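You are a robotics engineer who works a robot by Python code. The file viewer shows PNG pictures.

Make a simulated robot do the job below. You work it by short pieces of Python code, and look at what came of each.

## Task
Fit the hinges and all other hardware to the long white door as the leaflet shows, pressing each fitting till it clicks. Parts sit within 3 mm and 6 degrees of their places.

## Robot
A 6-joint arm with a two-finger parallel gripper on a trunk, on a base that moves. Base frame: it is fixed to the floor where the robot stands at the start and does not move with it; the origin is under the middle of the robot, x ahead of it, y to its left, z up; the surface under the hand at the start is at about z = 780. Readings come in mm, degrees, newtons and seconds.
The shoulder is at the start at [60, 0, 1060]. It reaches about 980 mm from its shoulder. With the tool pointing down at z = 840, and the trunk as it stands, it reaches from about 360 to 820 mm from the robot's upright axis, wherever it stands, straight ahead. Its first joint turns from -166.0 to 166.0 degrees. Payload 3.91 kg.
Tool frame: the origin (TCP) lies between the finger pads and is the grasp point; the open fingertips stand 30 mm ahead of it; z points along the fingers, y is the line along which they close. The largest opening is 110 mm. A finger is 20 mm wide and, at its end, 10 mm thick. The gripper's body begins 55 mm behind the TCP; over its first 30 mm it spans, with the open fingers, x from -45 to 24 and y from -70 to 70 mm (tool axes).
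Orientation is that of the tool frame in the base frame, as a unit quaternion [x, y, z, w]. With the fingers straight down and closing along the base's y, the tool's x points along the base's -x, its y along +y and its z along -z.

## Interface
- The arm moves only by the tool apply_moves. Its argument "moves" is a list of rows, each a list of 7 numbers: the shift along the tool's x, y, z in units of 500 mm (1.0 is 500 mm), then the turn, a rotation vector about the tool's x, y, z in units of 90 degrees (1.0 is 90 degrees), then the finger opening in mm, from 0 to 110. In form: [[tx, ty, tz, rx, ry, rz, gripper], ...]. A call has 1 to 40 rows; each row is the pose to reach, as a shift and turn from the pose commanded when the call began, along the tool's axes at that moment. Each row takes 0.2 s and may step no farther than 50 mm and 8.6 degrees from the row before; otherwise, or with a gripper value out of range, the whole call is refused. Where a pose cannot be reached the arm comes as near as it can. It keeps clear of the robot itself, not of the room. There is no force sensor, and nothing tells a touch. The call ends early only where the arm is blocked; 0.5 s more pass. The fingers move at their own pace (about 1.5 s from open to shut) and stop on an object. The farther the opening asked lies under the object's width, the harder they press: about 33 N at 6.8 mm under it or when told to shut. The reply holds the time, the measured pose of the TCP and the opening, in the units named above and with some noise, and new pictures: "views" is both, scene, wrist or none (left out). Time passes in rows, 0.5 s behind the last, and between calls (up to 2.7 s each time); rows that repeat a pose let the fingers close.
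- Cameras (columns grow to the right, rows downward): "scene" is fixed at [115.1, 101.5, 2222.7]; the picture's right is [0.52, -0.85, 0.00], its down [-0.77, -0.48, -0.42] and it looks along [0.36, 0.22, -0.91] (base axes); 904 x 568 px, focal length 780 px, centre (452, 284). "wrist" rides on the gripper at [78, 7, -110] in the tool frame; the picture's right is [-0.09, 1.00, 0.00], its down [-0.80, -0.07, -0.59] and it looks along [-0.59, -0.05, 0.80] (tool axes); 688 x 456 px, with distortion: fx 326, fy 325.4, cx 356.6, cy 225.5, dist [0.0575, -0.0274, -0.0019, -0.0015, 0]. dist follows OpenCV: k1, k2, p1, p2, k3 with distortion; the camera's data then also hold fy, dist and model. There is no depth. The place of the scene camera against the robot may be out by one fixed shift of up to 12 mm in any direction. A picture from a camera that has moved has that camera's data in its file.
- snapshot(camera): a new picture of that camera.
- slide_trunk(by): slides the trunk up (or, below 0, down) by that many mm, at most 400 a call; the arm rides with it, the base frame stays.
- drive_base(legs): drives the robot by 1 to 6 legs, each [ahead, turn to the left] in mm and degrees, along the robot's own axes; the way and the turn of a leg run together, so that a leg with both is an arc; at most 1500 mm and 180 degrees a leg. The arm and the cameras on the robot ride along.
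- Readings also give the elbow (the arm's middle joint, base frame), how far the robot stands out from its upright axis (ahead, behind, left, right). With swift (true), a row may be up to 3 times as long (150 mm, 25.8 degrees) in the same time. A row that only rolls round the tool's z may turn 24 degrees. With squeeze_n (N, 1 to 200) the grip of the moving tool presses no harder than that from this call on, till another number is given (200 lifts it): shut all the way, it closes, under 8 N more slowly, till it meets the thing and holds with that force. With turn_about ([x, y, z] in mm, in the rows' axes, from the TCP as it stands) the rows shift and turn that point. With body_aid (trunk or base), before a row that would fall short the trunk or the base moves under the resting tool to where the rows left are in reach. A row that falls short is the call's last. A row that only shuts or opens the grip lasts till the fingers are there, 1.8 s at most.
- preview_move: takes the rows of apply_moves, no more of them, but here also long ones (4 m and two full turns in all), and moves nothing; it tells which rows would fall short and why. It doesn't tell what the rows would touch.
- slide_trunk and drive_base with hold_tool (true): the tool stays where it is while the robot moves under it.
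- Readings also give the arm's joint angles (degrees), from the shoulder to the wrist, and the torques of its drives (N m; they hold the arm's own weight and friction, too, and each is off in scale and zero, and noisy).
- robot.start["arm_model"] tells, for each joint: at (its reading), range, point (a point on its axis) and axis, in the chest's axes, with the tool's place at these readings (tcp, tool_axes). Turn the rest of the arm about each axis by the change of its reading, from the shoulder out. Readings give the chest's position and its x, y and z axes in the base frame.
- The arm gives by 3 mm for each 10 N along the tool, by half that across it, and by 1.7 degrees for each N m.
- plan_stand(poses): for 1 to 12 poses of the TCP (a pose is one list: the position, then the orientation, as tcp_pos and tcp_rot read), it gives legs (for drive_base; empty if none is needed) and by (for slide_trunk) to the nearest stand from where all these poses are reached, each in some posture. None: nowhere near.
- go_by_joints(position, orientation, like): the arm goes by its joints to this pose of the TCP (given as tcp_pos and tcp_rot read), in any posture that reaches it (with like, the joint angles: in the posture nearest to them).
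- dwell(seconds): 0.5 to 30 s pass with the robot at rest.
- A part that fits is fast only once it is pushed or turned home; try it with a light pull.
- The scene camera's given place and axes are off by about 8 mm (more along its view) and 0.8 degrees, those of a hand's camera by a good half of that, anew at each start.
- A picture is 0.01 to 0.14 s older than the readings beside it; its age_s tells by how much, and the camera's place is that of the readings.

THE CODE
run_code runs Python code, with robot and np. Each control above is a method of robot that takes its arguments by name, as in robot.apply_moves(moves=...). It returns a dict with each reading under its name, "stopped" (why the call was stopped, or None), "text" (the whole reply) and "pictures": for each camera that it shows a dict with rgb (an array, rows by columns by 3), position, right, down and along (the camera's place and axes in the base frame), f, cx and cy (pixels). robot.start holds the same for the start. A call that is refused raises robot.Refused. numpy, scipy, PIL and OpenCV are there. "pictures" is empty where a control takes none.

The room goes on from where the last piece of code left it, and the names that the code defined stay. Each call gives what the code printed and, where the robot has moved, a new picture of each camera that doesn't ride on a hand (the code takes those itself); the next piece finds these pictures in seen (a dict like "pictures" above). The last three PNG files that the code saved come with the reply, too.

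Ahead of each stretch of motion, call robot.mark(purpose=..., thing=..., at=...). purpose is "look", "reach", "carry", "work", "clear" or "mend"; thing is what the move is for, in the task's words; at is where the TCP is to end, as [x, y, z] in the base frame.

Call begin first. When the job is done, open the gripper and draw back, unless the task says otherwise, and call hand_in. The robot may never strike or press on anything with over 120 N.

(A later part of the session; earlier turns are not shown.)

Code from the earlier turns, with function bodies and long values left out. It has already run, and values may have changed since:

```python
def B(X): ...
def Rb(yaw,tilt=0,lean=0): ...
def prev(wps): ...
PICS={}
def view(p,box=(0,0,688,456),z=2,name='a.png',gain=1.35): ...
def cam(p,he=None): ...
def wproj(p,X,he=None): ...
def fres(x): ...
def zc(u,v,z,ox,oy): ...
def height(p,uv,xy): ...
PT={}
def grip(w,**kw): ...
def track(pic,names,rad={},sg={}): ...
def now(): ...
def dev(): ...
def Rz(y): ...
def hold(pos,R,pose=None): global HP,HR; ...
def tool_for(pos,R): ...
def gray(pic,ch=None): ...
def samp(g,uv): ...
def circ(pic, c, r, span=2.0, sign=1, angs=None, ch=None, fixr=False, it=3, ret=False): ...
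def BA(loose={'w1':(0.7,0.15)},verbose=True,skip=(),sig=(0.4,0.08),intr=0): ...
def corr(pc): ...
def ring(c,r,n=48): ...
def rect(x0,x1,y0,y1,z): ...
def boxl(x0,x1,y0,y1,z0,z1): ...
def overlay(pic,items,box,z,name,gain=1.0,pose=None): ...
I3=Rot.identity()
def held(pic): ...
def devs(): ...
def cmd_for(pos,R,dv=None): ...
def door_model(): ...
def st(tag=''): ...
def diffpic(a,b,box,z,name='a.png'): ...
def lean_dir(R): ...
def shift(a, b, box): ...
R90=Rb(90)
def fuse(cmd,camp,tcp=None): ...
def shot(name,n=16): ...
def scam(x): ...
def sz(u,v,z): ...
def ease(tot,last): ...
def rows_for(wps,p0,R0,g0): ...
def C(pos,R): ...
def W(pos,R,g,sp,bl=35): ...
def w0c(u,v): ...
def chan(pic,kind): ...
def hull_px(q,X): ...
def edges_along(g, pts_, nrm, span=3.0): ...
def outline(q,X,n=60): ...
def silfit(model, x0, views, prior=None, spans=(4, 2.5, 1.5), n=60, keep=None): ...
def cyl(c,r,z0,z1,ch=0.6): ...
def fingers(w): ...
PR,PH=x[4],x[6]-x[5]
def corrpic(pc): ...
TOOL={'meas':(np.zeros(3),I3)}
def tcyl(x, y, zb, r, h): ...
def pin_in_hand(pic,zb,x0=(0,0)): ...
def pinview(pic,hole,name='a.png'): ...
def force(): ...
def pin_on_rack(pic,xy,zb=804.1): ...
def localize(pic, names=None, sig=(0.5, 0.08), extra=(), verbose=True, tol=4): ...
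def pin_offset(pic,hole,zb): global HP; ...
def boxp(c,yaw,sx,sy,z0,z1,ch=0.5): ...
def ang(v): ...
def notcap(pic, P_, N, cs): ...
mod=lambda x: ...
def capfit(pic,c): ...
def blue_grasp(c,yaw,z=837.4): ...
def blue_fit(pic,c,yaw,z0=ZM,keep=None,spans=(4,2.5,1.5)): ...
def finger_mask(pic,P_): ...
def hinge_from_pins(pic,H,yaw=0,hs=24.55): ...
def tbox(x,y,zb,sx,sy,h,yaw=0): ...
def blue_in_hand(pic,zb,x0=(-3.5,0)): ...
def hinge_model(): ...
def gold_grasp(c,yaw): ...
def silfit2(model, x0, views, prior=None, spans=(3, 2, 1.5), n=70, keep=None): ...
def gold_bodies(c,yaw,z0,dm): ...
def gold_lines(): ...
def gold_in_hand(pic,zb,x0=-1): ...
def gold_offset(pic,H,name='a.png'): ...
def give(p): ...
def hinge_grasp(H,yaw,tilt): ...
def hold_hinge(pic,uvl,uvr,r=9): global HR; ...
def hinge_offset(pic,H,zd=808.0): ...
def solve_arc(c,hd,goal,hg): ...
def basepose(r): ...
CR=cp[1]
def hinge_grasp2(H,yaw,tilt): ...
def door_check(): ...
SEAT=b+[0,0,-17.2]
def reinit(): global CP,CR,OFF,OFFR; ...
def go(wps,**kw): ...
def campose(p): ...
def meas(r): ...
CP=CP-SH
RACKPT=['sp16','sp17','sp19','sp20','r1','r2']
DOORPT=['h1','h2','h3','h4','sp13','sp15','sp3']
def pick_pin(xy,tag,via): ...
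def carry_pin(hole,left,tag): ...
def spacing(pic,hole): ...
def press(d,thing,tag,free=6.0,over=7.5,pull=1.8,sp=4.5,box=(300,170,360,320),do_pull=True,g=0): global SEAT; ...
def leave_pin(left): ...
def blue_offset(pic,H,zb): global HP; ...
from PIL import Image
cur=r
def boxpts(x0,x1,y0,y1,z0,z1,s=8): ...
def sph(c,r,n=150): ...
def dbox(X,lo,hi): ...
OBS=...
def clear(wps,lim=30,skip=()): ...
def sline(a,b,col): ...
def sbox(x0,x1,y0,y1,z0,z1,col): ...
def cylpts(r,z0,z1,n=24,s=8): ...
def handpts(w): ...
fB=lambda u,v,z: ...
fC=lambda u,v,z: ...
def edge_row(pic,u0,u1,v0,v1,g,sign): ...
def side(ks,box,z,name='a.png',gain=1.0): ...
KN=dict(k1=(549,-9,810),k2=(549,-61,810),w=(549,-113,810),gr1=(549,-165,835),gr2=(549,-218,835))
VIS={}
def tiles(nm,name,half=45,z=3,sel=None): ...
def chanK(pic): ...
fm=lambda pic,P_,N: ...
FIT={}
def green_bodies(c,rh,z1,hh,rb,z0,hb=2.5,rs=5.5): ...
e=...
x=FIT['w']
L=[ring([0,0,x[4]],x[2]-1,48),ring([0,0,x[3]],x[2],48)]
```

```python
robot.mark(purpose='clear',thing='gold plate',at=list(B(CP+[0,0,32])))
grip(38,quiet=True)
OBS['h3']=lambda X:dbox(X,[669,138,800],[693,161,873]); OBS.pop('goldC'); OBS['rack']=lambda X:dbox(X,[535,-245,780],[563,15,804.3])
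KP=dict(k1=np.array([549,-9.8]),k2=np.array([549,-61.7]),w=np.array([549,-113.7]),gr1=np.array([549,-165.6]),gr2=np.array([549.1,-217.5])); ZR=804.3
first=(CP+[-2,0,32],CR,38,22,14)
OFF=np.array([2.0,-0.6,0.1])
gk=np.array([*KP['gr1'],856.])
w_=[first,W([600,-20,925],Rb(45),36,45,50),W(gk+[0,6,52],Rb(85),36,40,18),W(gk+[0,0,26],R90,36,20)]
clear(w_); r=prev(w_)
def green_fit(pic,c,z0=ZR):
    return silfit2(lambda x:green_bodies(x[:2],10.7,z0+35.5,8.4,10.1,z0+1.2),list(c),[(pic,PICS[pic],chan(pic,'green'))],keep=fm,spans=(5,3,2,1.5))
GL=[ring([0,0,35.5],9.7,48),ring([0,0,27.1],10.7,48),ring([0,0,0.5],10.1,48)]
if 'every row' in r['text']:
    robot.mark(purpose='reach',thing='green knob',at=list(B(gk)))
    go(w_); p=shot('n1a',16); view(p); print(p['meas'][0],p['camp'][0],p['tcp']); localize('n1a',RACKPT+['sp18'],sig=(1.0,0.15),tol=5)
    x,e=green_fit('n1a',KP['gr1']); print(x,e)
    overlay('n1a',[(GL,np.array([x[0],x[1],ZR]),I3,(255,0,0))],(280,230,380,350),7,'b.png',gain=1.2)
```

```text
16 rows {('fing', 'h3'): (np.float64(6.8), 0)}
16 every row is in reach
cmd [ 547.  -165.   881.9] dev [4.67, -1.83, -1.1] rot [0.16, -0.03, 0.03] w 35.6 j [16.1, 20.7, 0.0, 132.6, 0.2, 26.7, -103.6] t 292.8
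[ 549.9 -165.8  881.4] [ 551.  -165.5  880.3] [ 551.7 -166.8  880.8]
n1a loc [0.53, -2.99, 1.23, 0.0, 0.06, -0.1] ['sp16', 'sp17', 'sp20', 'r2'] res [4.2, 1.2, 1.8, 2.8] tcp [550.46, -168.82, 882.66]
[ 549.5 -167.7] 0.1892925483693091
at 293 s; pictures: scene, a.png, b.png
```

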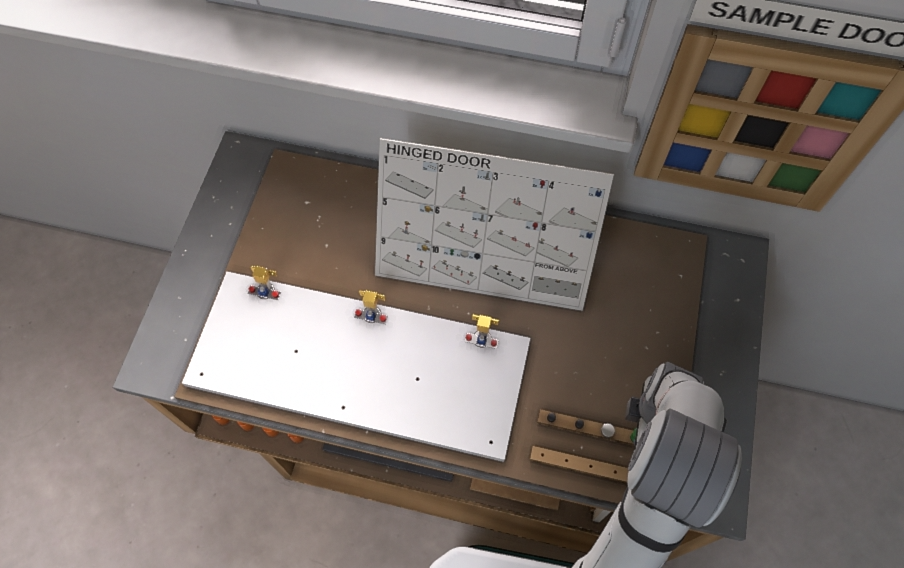

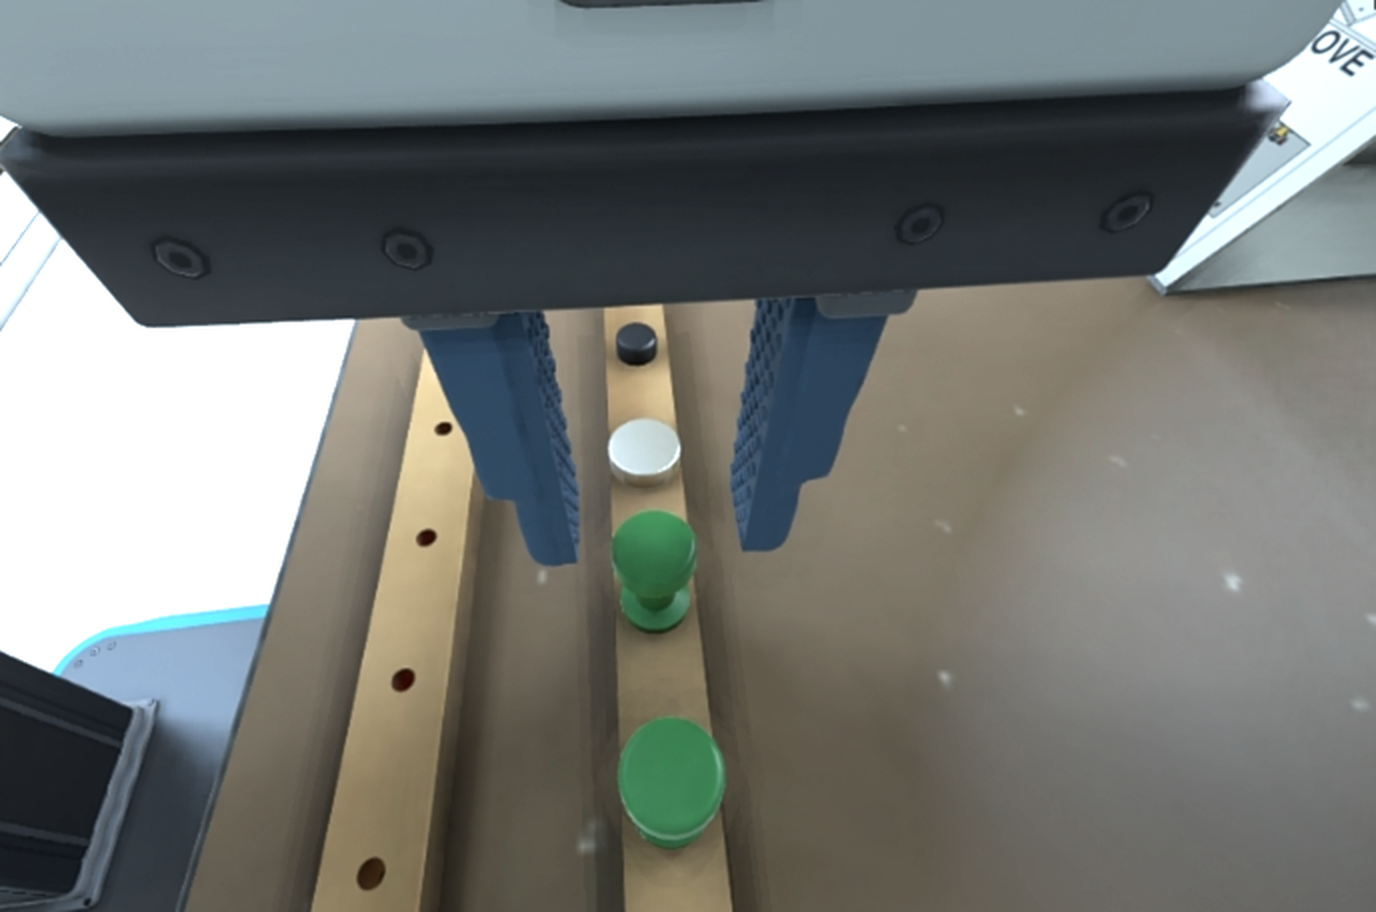

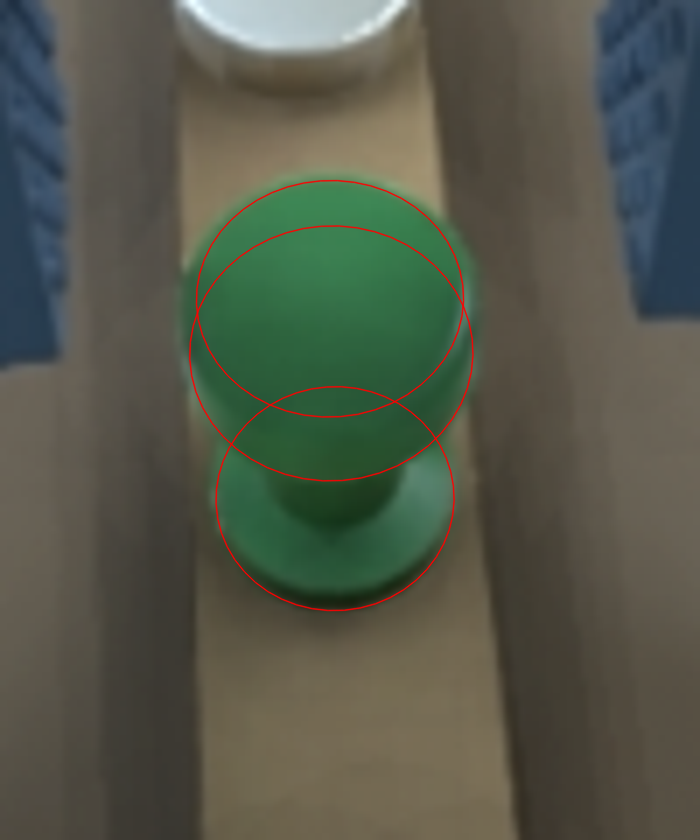

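```python
p['meas']=p['prior']; x,e=green_fit('n1a',KP['gr1']); print(x,e,x-p['meas'][0][:2])
OFF=np.array([KP['gr1'][0]-(x[0]-p['meas'][0][0]),KP['gr1'][1]-(x[1]-p['meas'][0][1]),p['meas'][0][2]])-CP; print('OFF',OFF)
go([W(gk,R90,34,14)]); grip(0)
p=shot('n1c',14); zb=p['meas'][0][2]-ZR; print('zb',zb,p['camp'][0],p['tcp'])
def tgreen(x,y,zb,tx=0,ty=0):
    out=[]
    for X in green_bodies([0,0],10.7,35.5,8.4,10.1,1.2):
        out.append(np.c_[X[:,0]+x+tx*X[:,2]/35,X[:,1]+y+ty*X[:,2]/35,zb-X[:,2]])
    return out
def green_in_hand(pic,zb,tilt=False):
    if tilt: return silfit2(lambda y:tgreen(y[0],y[1],zb,y[2],y[3]),[0,0,0,0],[(pic,TOOL,chan(pic,'green'))],keep=fm,spans=(4,2.5,1.5),n=100)
    return silfit2(lambda y:tgreen(y[0],y[1],zb),[0,0],[(pic,TOOL,chan(pic,'green'))],keep=fm,spans=(4,2.5,1.5),n=100)
y,e=green_in_hand('n1c',zb); print(y,e,green_in_hand('n1c',zb,True))
overlay('n1c',[([g_*[1,1,-1] for g_ in GL],np.array([y[0],y[1],zb]),I3,(255,0,0))],(280,200,380,320),7,'b.png',gain=1.2,pose=TOOL); None
```

```text
[ 549.1 -165.3] 0.25231175203622913 [-0.9  0.6]
OFF [ 2.9 -1.2 -0.5]
cmd [ 546.1 -164.4  856.5] dev [1.96, -0.17, 0.93] rot [0.09, 0.07, 0.19] w 34.3 j [16.0, 24.1, 0.0, 133.4, 0.2, 22.7, -103.4] t 293.9
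cmd [ 546.1 -164.4  856.5] dev [2.09, -0.11, 0.63] rot [0.09, 0.07, 0.19] w 20.0 j [15.9, 24.1, 0.0, 133.3, 0.1, 22.7, -103.4] t 294.7
zb 51.92839733413439 [ 548.  -164.1  856. ] [ 548.2 -164.5  857.1]
[ 1.3 -0.3] 0.30034584341461823 (array([ 1.1, -0.4,  0.7,  0.5]), 0.1489920155525723)
at 295 s; pictures: scene, b.png
```

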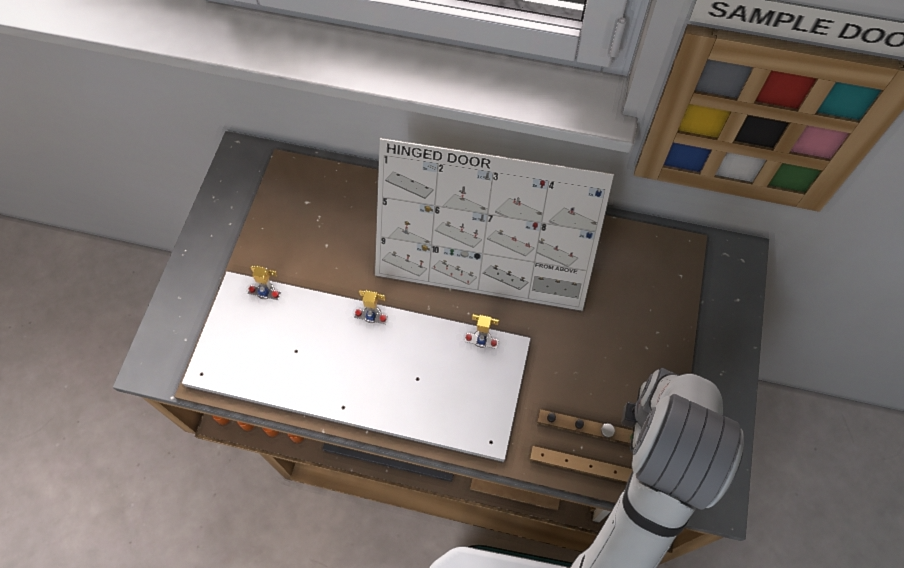

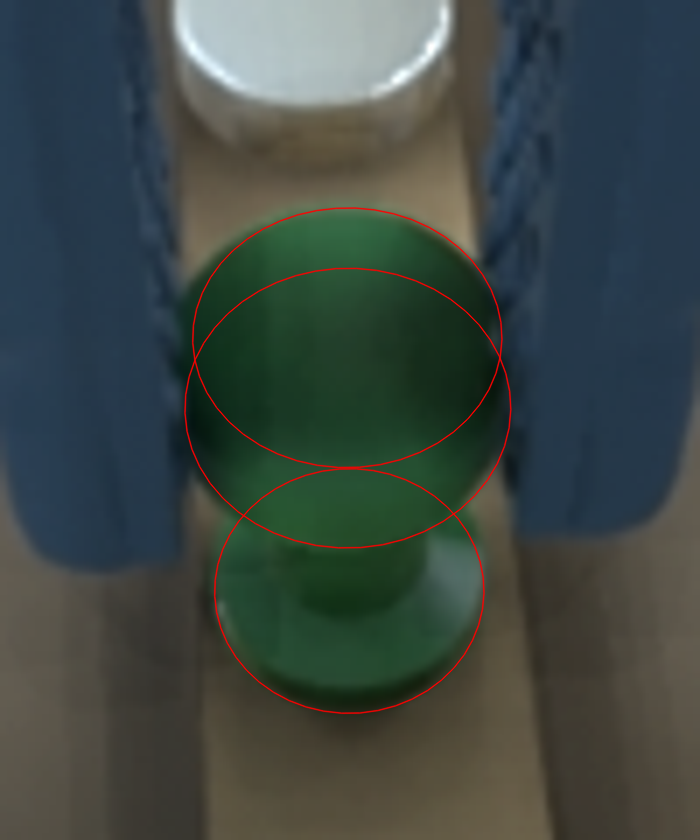

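```python
h=PT['h1'].copy(); hov=h+[0,1.2,36+zb]
robot.mark(purpose='carry',thing='green knob',at=list(B(h+[0,0,zb])))
first=(CP+[0,0,34],CR,0,12,14)
OFF=np.array([1.2,0.0,0.0])
w_=[first,W(hov+[-3,-90,10],R90,0,48,50),W(hov,R90,0,30)]
r=prev(w_)
def knob_view(pic,HP,hole,L,box=(290,225,375,335),name='a.png',gain=0.9,rh=3.6):
    t,R=PICS[pic]['meas']
    overlay(pic,[([g_*[1,1,-1]+HP for g_ in L],t,R,(255,0,0)),([ring([0,0,0],rh,48)],np.array(hole),I3,(255,255,0))],box,9,name,gain=gain)
if 'every row' in r['text']:
    go(w_); p=shot('n1d',20); print(p['meas'][0],p['camp'][0],p['tcp']); localize('n1d',DOORPT,sig=(1.0,0.1),tol=4)
    y,e=green_in_hand('n1d',zb); y2,e2=green_in_hand('n1d',zb,True); print(y,e,y2,e2)
    c,r_,e3=circ('n1d',h,3.6,2.0); print(c,r_,e3)
    knob_view('n1d',np.array([y2[0],y2[1],zb]),c,GL); view('n1d',name='b.png',gain=1)
```

```text
20 every row is in reach
cmd [561.4 491.  895.9] dev [0.69, 1.33, 1.47] rot [0.09, 0.07, 0.19] w 20.0 j [-53.6, 53.2, 0.0, 65.7, 0.2, 61.0, -33.8] t 299.0
[562.2 491.4 896.4] [561.2 491.7 896.9] [562.1 492.3 897.4]
n1d loc [-1.07, 0.52, 0.18, 0.0, 0.03, -0.04] ['h1', 'sp15'] res [0.1, 0.1] tcp [561.13, 491.89, 896.59]
[ 1.4 -0.4] 0.5430623133148995 [ 1.  -0.7  1.1  0.9] 0.4081473349613064
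[562.6 489.7 808. ] 3.886231242543054 0.03714228028875466
at 299 s; pictures: scene, a.png, b.png
```

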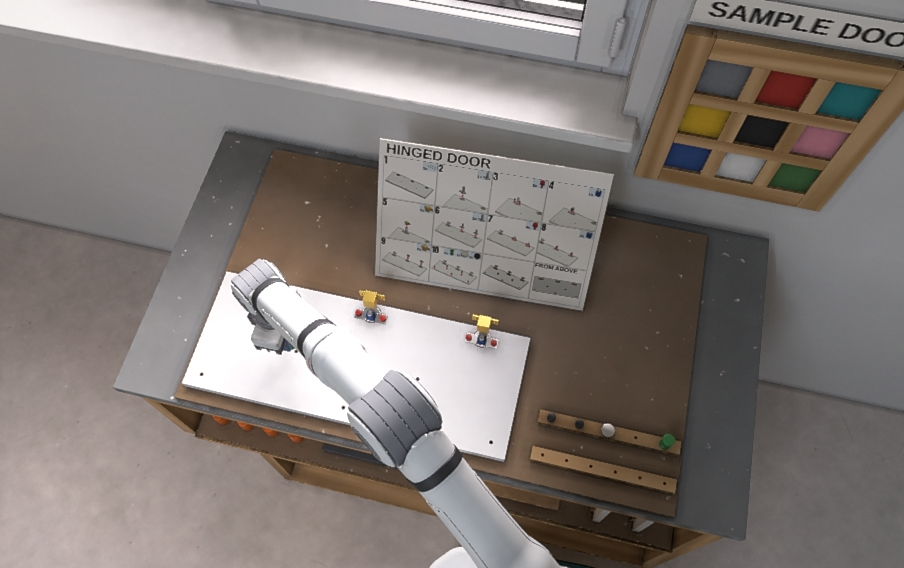

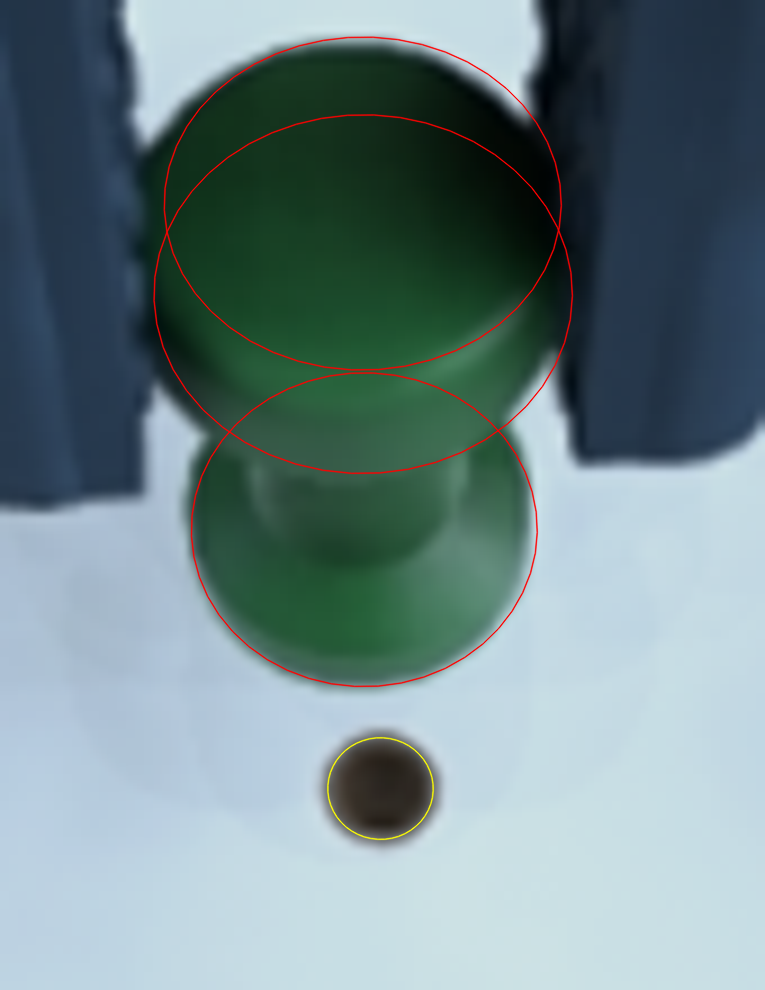

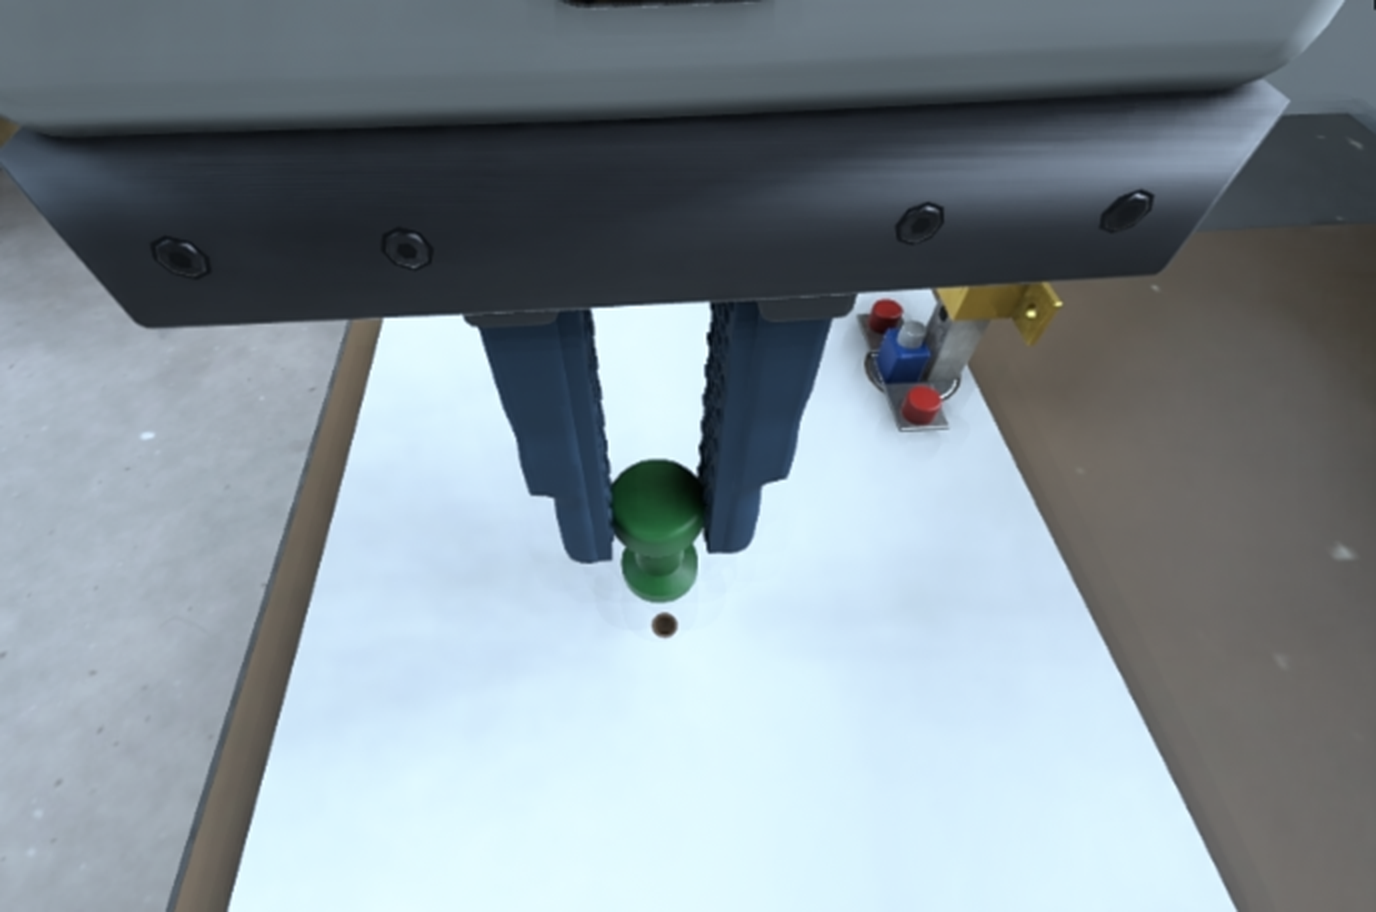

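```python
def tgreen2(y,zb):
    return [np.c_[X[:,0]+y[0]+y[2]*X[:,2]/35,X[:,1]+y[1]+y[3]*X[:,2]/35,zb-X[:,2]] for X in green_bodies([0,0],10.7+y[4],35.5,8.4,10.1+y[4],0.6)]
def green_in_hand2(pic,zb):
    return silfit2(lambda y:tgreen2(y,zb),[1,0,0,0,0],[(pic,TOOL,chan(pic,'dark'))],keep=fm,spans=(4,2.5,1.5),n=110,prior=lambda y:[y[2]*1.5,y[3]*1.5])
y,e=green_in_hand2('n1d',zb); print(np.round(y,2).tolist(),e)
HP=np.array([y[0],y[1],zb]); t,R=PICS['n1d']['meas']; pb=t+R.apply(HP); d=c-pb; print(pb,d)
knob_view('n1d',HP,c,GL,rh=3.9)
```

```text
[1.23, -0.4, 0.25, 0.57, -0.03] 0.1333761136590278
[561.4 490.7 844.7] [  1.1  -0.9 -36.7]
at 299 s; pictures: a.png
```

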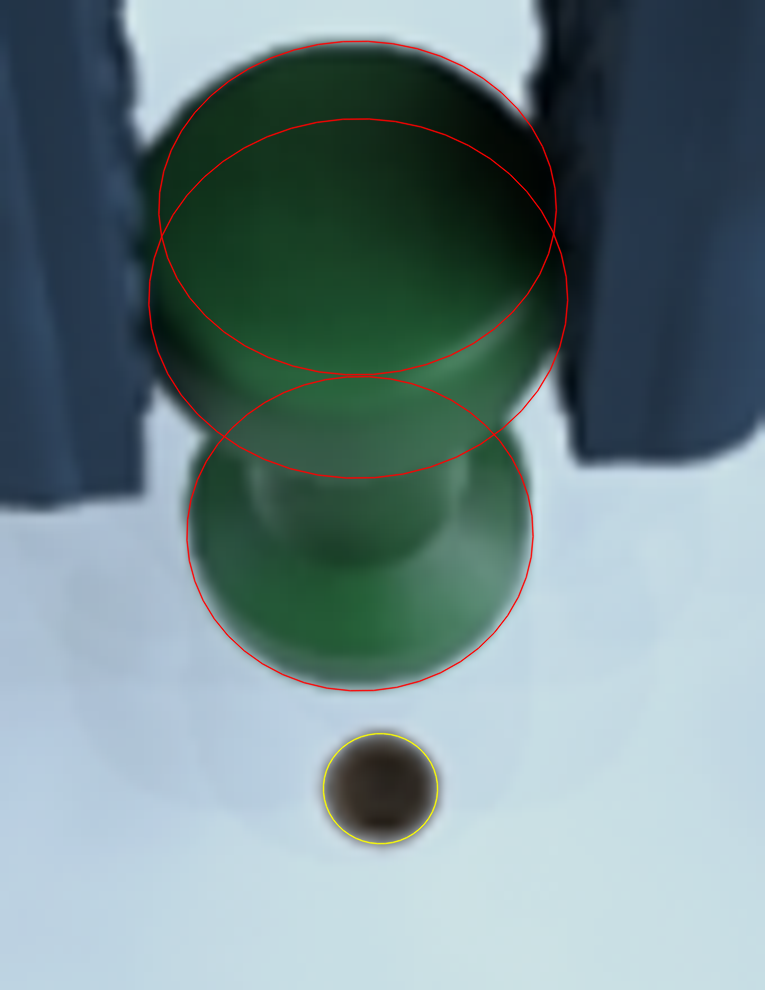

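```python
def press2(d,thing,tag,over=7.5,pull=2.0,box=(290,215,375,335),bias=0.0):
    global SEAT
    tq0=force(); b=CP+[d[0],d[1],0]; SEAT=b+[0,0,d[2]]; dn=lean_dir(CR)
    robot.mark(purpose='work',thing=thing,at=list(B(SEAT+OFF)))
    go([(SEAT+[0,0,max(17,-d[2]*0.55)],CR,0,10,1),(SEAT,CR,0,4.5,1),(SEAT+dn*over,CR,0,3.5)],quiet=True)
    p=shot(tag+'_press',12); gv=give(p)-[0,0,bias]
    print('press: give',gv,'of',over,'torque',force()-tq0,'w',cur['gripper_width'])
    if gv[2]>over+2.2 or gv[2]<over-3.5:
        view(p,box,6,gain=1); print('NOT PULLED'); return False
    go([(SEAT-dn*(pull+0.5*(gv[2]-over)),CR,0,5)],quiet=True)
    p=shot(tag+'_pull',12); print('pull: give',give(p)-[0,0,bias],'of',-pull,'torque',force()-tq0,'t',cur['clock'])
    side((tag+'_press',tag+'_pull'),box,6); return True
ok=press2(np.array([1.0,-0.9,-36.7]),'green knob','n1',bias=0.8)
if ok: print('hinge shift',shift('n1_press','n1_pull',(440,160,520,215)),'knob',shift('n1_press','n1_pull',(305,228,355,302))); view('n1_pull',name='b.png',gain=1)
```

```text
press: give [-1.1 -0.3  6.2] of 7.5 torque [10.1  3.7] w 20.0
pull: give [-1.2 -0.4 -2.1] of -2.0 torque [-2.7 -1.3] t 302.4
hinge shift [ 0.3 -0.4] knob [0. 0.]
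at 302 s; pictures: scene, a.png, b.png
```

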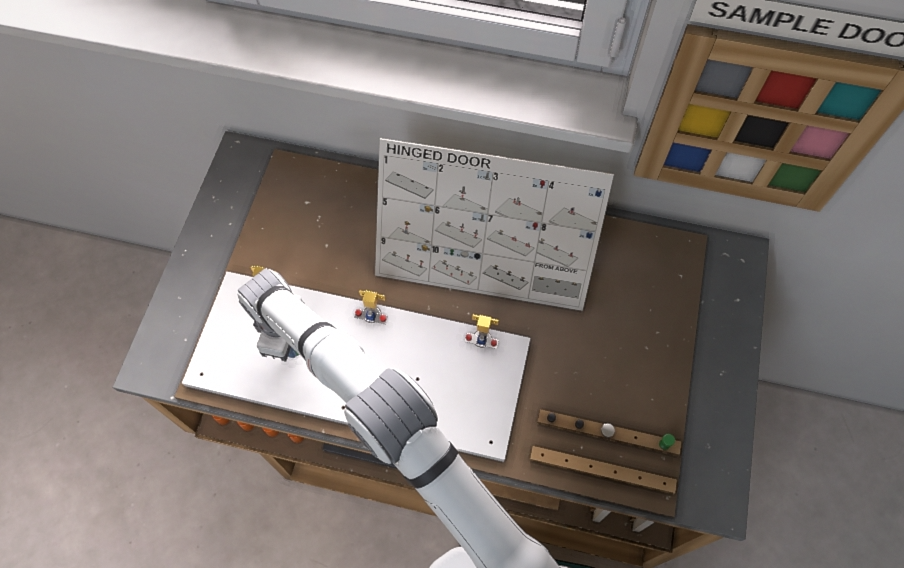

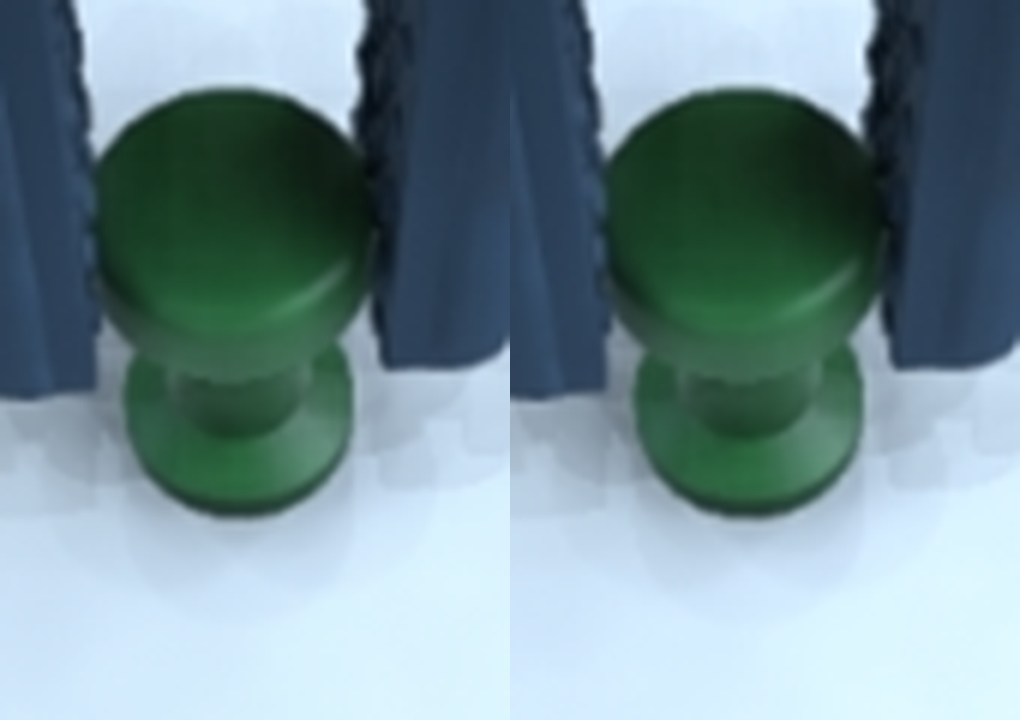

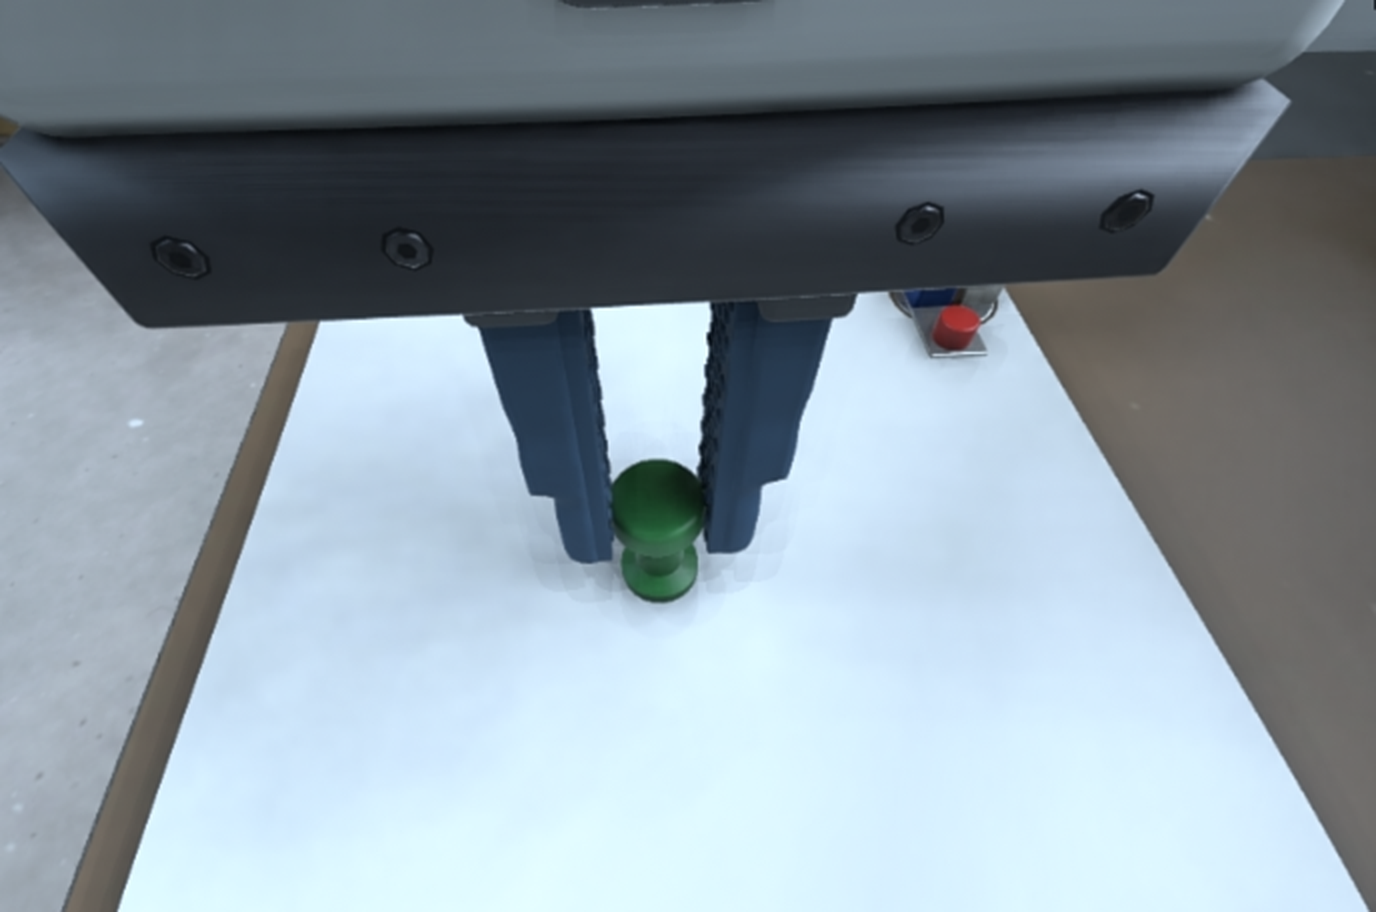

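```python
OFFK=np.array([2.5,-1.4,0.0])
robot.mark(purpose='clear',thing='green knob',at=list(B(CP+[0,0,35])))
grip(34,quiet=True)
first=(CP+[0,-3,40],CR,34,22,18)
OFF=OFFK.copy(); gk=np.array([*KP['gr2'],856.])
robot.mark(purpose='reach',thing='green knob',at=list(B(gk)))
w_=[first,W(gk+[0,70,52],R90,34,48,45),W(gk+[0,0,26],R90,34,24)]
go(w_); p=shot('n2a',14); x,e=green_fit('n2a',KP['gr2']); off=x-p['meas'][0][:2]; print('off',off,e,p['meas'][0],p['camp'][0],p['tcp'])
assert np.abs(off).max()<4 and e<0.5
go([(CP+[off[0],off[1],-26],CR,33,14)],quiet=True); grip(0)
p=shot('n2c',12); zb=p['meas'][0][2]-ZR; print('zb',zb,p['camp'][0],p['tcp'],green_in_hand('n2c',zb,True)); assert 19<cur['gripper_width']<22
h=PT['h2'].copy(); hov=h+[0,0.6,36+zb]
robot.mark(purpose='carry',thing='green knob',at=list(B(h+[0,0,zb])))
first=(CP+[0,0,34],CR,0,12,14)
OFF=np.array([1.2,0.0,0.2])
go([first,W(hov+[-3,-90,8],R90,0,48,50),W(hov,R90,0,30)]); p=shot('n2d',20); print(p['meas'][0],p['camp'][0],p['tcp'])
y,e=green_in_hand2('n2d',zb); c,r_,e3=circ('n2d',h,3.8,2.5); HP=np.array([y[0],y[1],zb]); t,R=p['meas']; pb=t+R.apply(HP+[-y[2]*0.28,-y[3]*0.28,0]); d=c-pb
print(np.round(y,2).tolist(),e,c,r_,e3,'d',d); knob_view('n2d',HP,c,GL,rh=3.9)
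```

```text
cmd [ 546.6 -216.1  882. ] dev [2.77, -0.29, 1.3] rot [0.13, -0.19, 0.35] w 34.1 j [23.5, 21.7, 0.0, 130.5, 0.5, 27.7, -111.2] t 307.9
off [ 0.6 -1.3] 0.2910695553888878 [ 549.1 -217.2  882.3] [ 548.7 -217.2  882.3] [ 549.4 -216.4  883.3]
cmd [ 547.2 -217.4  856. ] dev [2.44, -0.59, -0.1] rot [0.04, -0.25, 0.35] w 20.2 j [23.7, 25.4, 0.0, 130.8, 0.5, 23.6, -111.5] t 309.9
zb 51.40268028381797 [ 550.3 -217.8  854.6] [ 549.6 -217.9  855.9] (array([-0.6,  0.1,  0.7,  0. ]), 0.17153878813070378)
cmd [560.8 250.6 895.2] dev [1.27, -0.31, -0.3] rot [0.04, -0.25, 0.35] w 20.2 j [-38.3, 30.8, 0.0, 110.0, -0.1, 38.9, -49.0] t 313.5
[561.7 250.4 895.2] [560.6 249.8 894.8] [562.1 250.3 894.9]
[-0.55, 0.17, 0.29, -0.05, -0.01] 0.11869169183282224 [564.3 249.1 808. ] 3.8545820257294525 0.04456036837799772 d [  2.6  -1.9 -35.8]
at 314 s; pictures: scene, a.png
```

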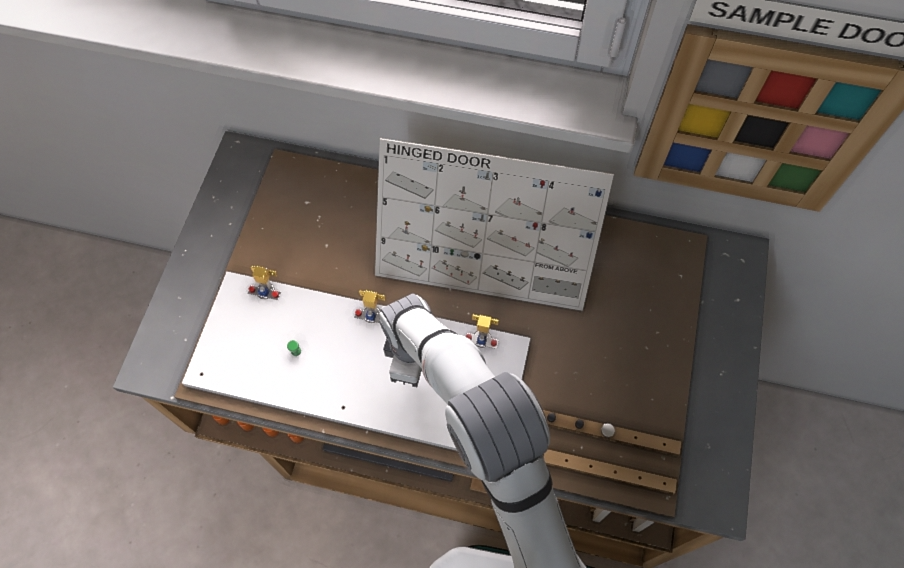

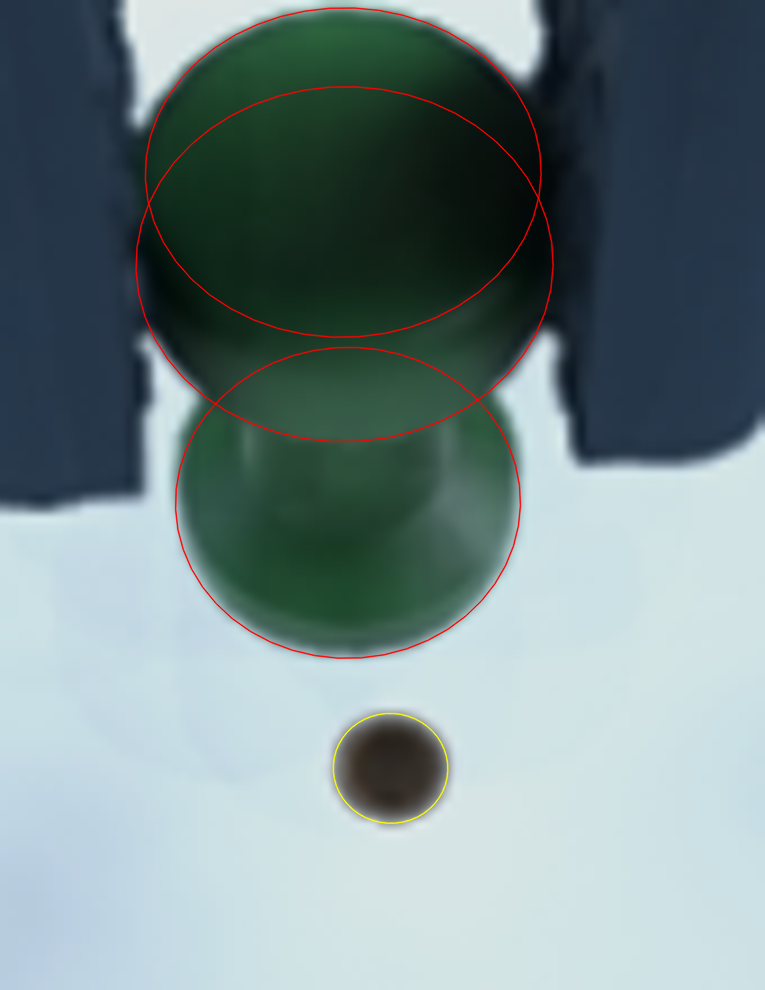

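```python
ok=press2(np.array([2.6,-1.9,-36.2]),'green knob','n2',bias=-0.3)
if ok:
    view('n2_pull',name='b.png',gain=1)
    print('hinge shift',shift('n2_press','n2_pull',(440,150,520,190)),'knob',shift('n2_press','n2_pull',(305,228,355,302)))
```

```text
press: give [-0.5 -1.1  6.7] of 7.5 torque [5.9 2.9] w 20.2
pull: give [-0.7 -0.5 -1.9] of -2.0 torque [-3.1 -1.5] t 316.9
hinge shift [ 0.2 -0.5] knob [0. 0.]
at 317 s; pictures: scene, a.png, b.png
```

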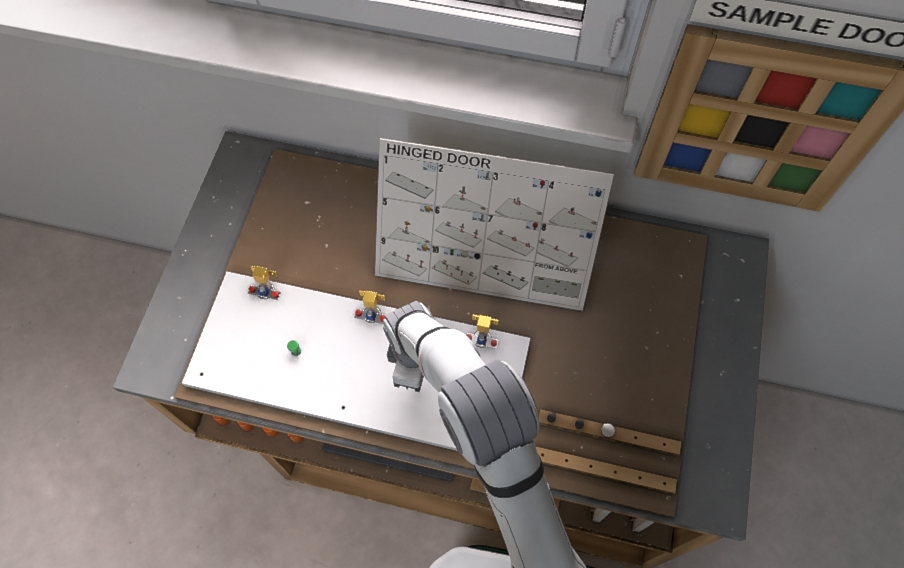

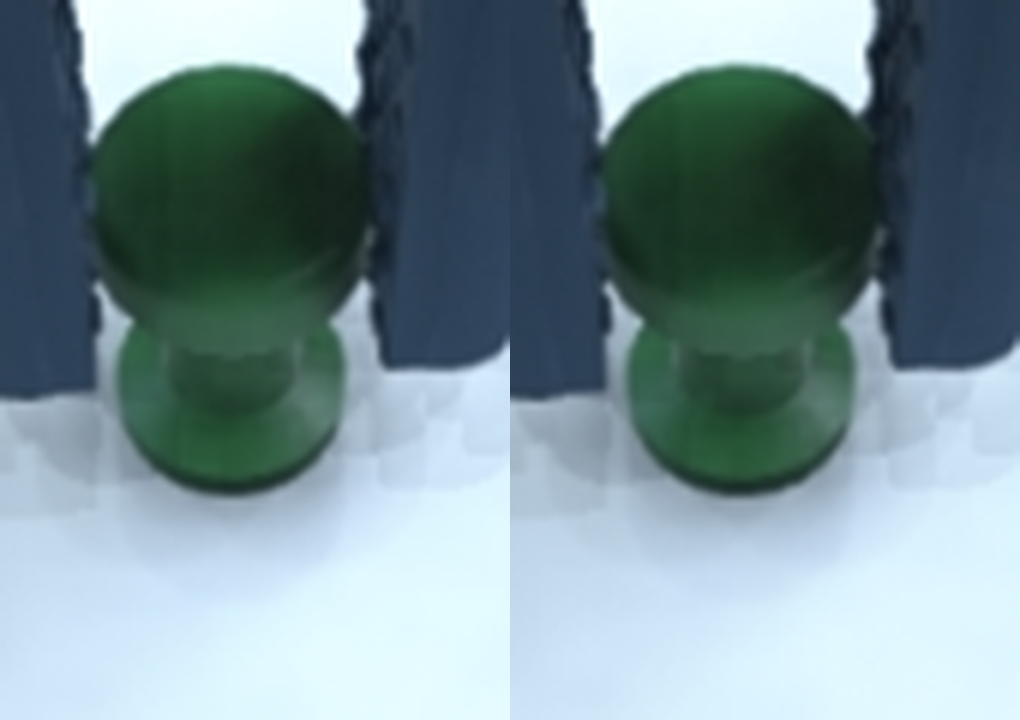

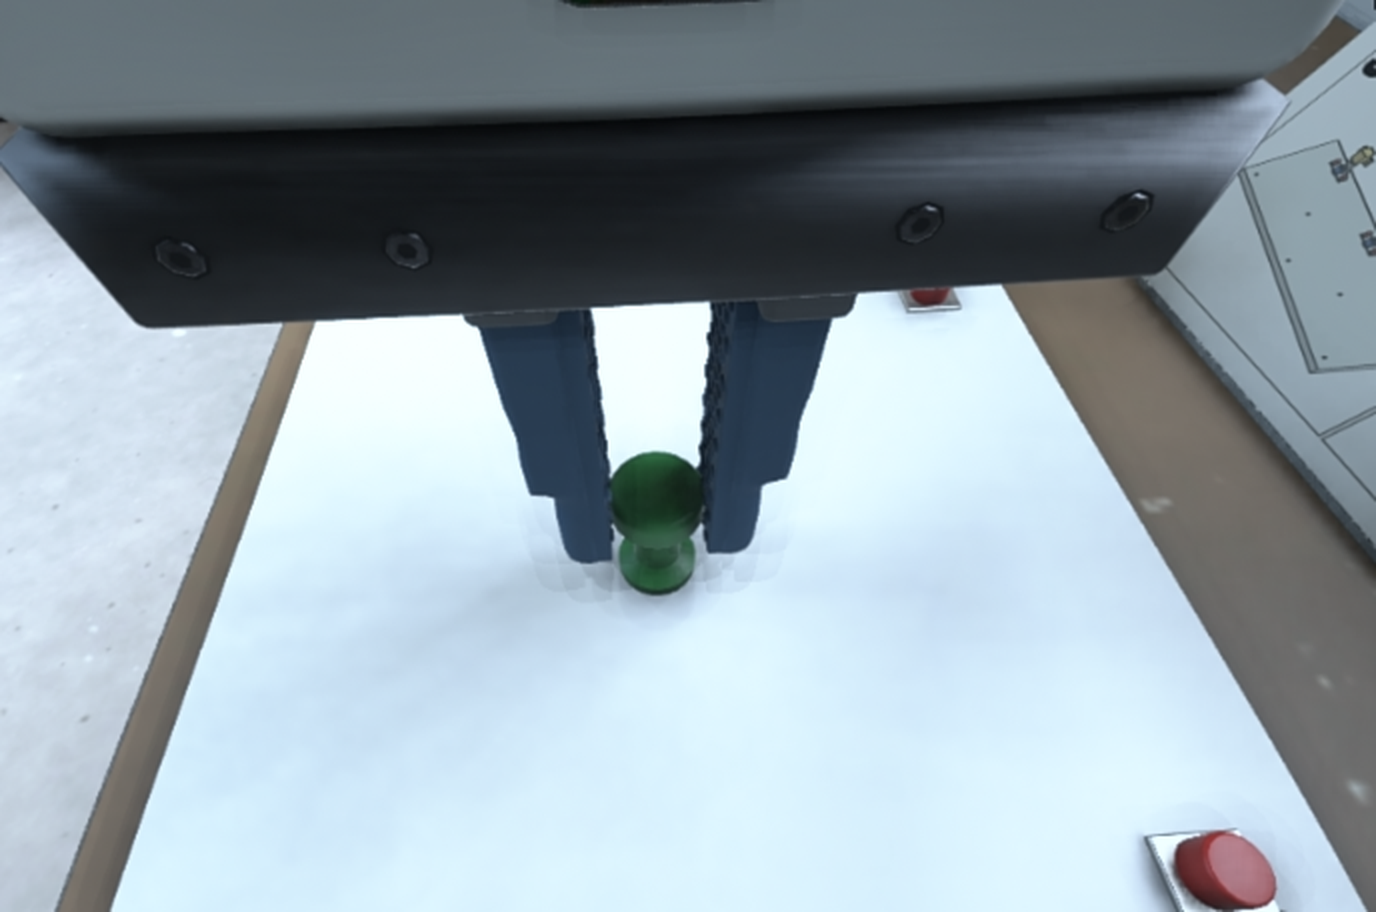

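```python
robot.mark(purpose='clear',thing='green knob',at=list(B(CP+[0,0,35])))
grip(34,quiet=True)
first=(CP+[0,-3,38],CR,36,22,18)
OFF=np.array([2.0,-1.2,0.0]); gk=np.array([*KP['w'],836.6])
robot.mark(purpose='reach',thing='white knob',at=list(B(gk)))
w_=[first,W(gk+[0,60,50],R90,38,48,40),W(gk+[0,0,24],R90,38,24)]
go(w_); p=shot('n3a',14)
WR,WH=12.0,9.5
x,e=silfit(lambda x:[cyl(x,WR,ZR,ZR+WH,1.0)],KP['w'],[('n3a',p,chanK('n3a'),[0])],keep=fm,spans=(5,3,2,1.5)); off=x-p['meas'][0][:2]; print('off',off,e,p['meas'][0],p['camp'][0],p['tcp'])
WL=[ring([0,0,WH],WR-1,48),ring([0,0,0.2],WR,48)]
overlay('n3a',[(WL,np.array([x[0],x[1],ZR]),I3,(255,0,0))],(285,230,375,310),7,'b.png',gain=1.1)
assert np.abs(off).max()<4 and e<0.6
go([(CP+[off[0],off[1],836.6-p['meas'][0][2]],CR,36,13)],quiet=True); grip(0)
p=shot('n3c',14); zb=p['meas'][0][2]-ZR; print('zb',zb,p['camp'][0],p['tcp'])
def tk(y,zb,r,h): return cyl([0,0],r,0,h,1.0)*[1,1,-1]+[y[0],y[1],zb]
y,e=silfit(lambda y:[tk(y,zb,WR+y[2],WH)],[0,0,0],[('n3c',TOOL,chanK('n3c'),[0])],keep=lambda pic,P_,N:fm(pic,P_,N),spans=(3,2,1.5),n=100); print(y,e)
overlay('n3c',[([g_*[1,1,-1] for g_ in WL],np.array([y[0],y[1],zb]),I3,(255,0,0))],(285,220,375,300),9,'c.png',gain=1.1,pose=TOOL); None
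```

```text
cmd [ 547.  -112.5  860.6] dev [3.87, 0.88, -0.3] rot [0.09, 0.07, 0.35] w 37.9 j [8.0, 23.1, 0.0, 134.4, 0.2, 22.6, -95.6] t 320.6
off [-0.7 -1.2] 0.2725357749342306 [ 549.7 -112.9  860.3] [ 550.5 -111.7  859.3] [ 550.9 -111.6  860.3]
cmd [ 546.3 -113.7  836.9] dev [4.77, -0.39, -0.72] rot [0.12, 0.23, 0.35] w 22.0 j [8.2, 26.7, 0.0, 134.6, 0.2, 18.9, -95.8] t 322.6
zb 32.191109244343124 [ 550.5 -113.2  835.5] [ 551.1 -114.1  836.2]
[-0.2  0.2 -0. ] 0.17262461255483233
at 323 s; pictures: scene, b.png, c.png
```

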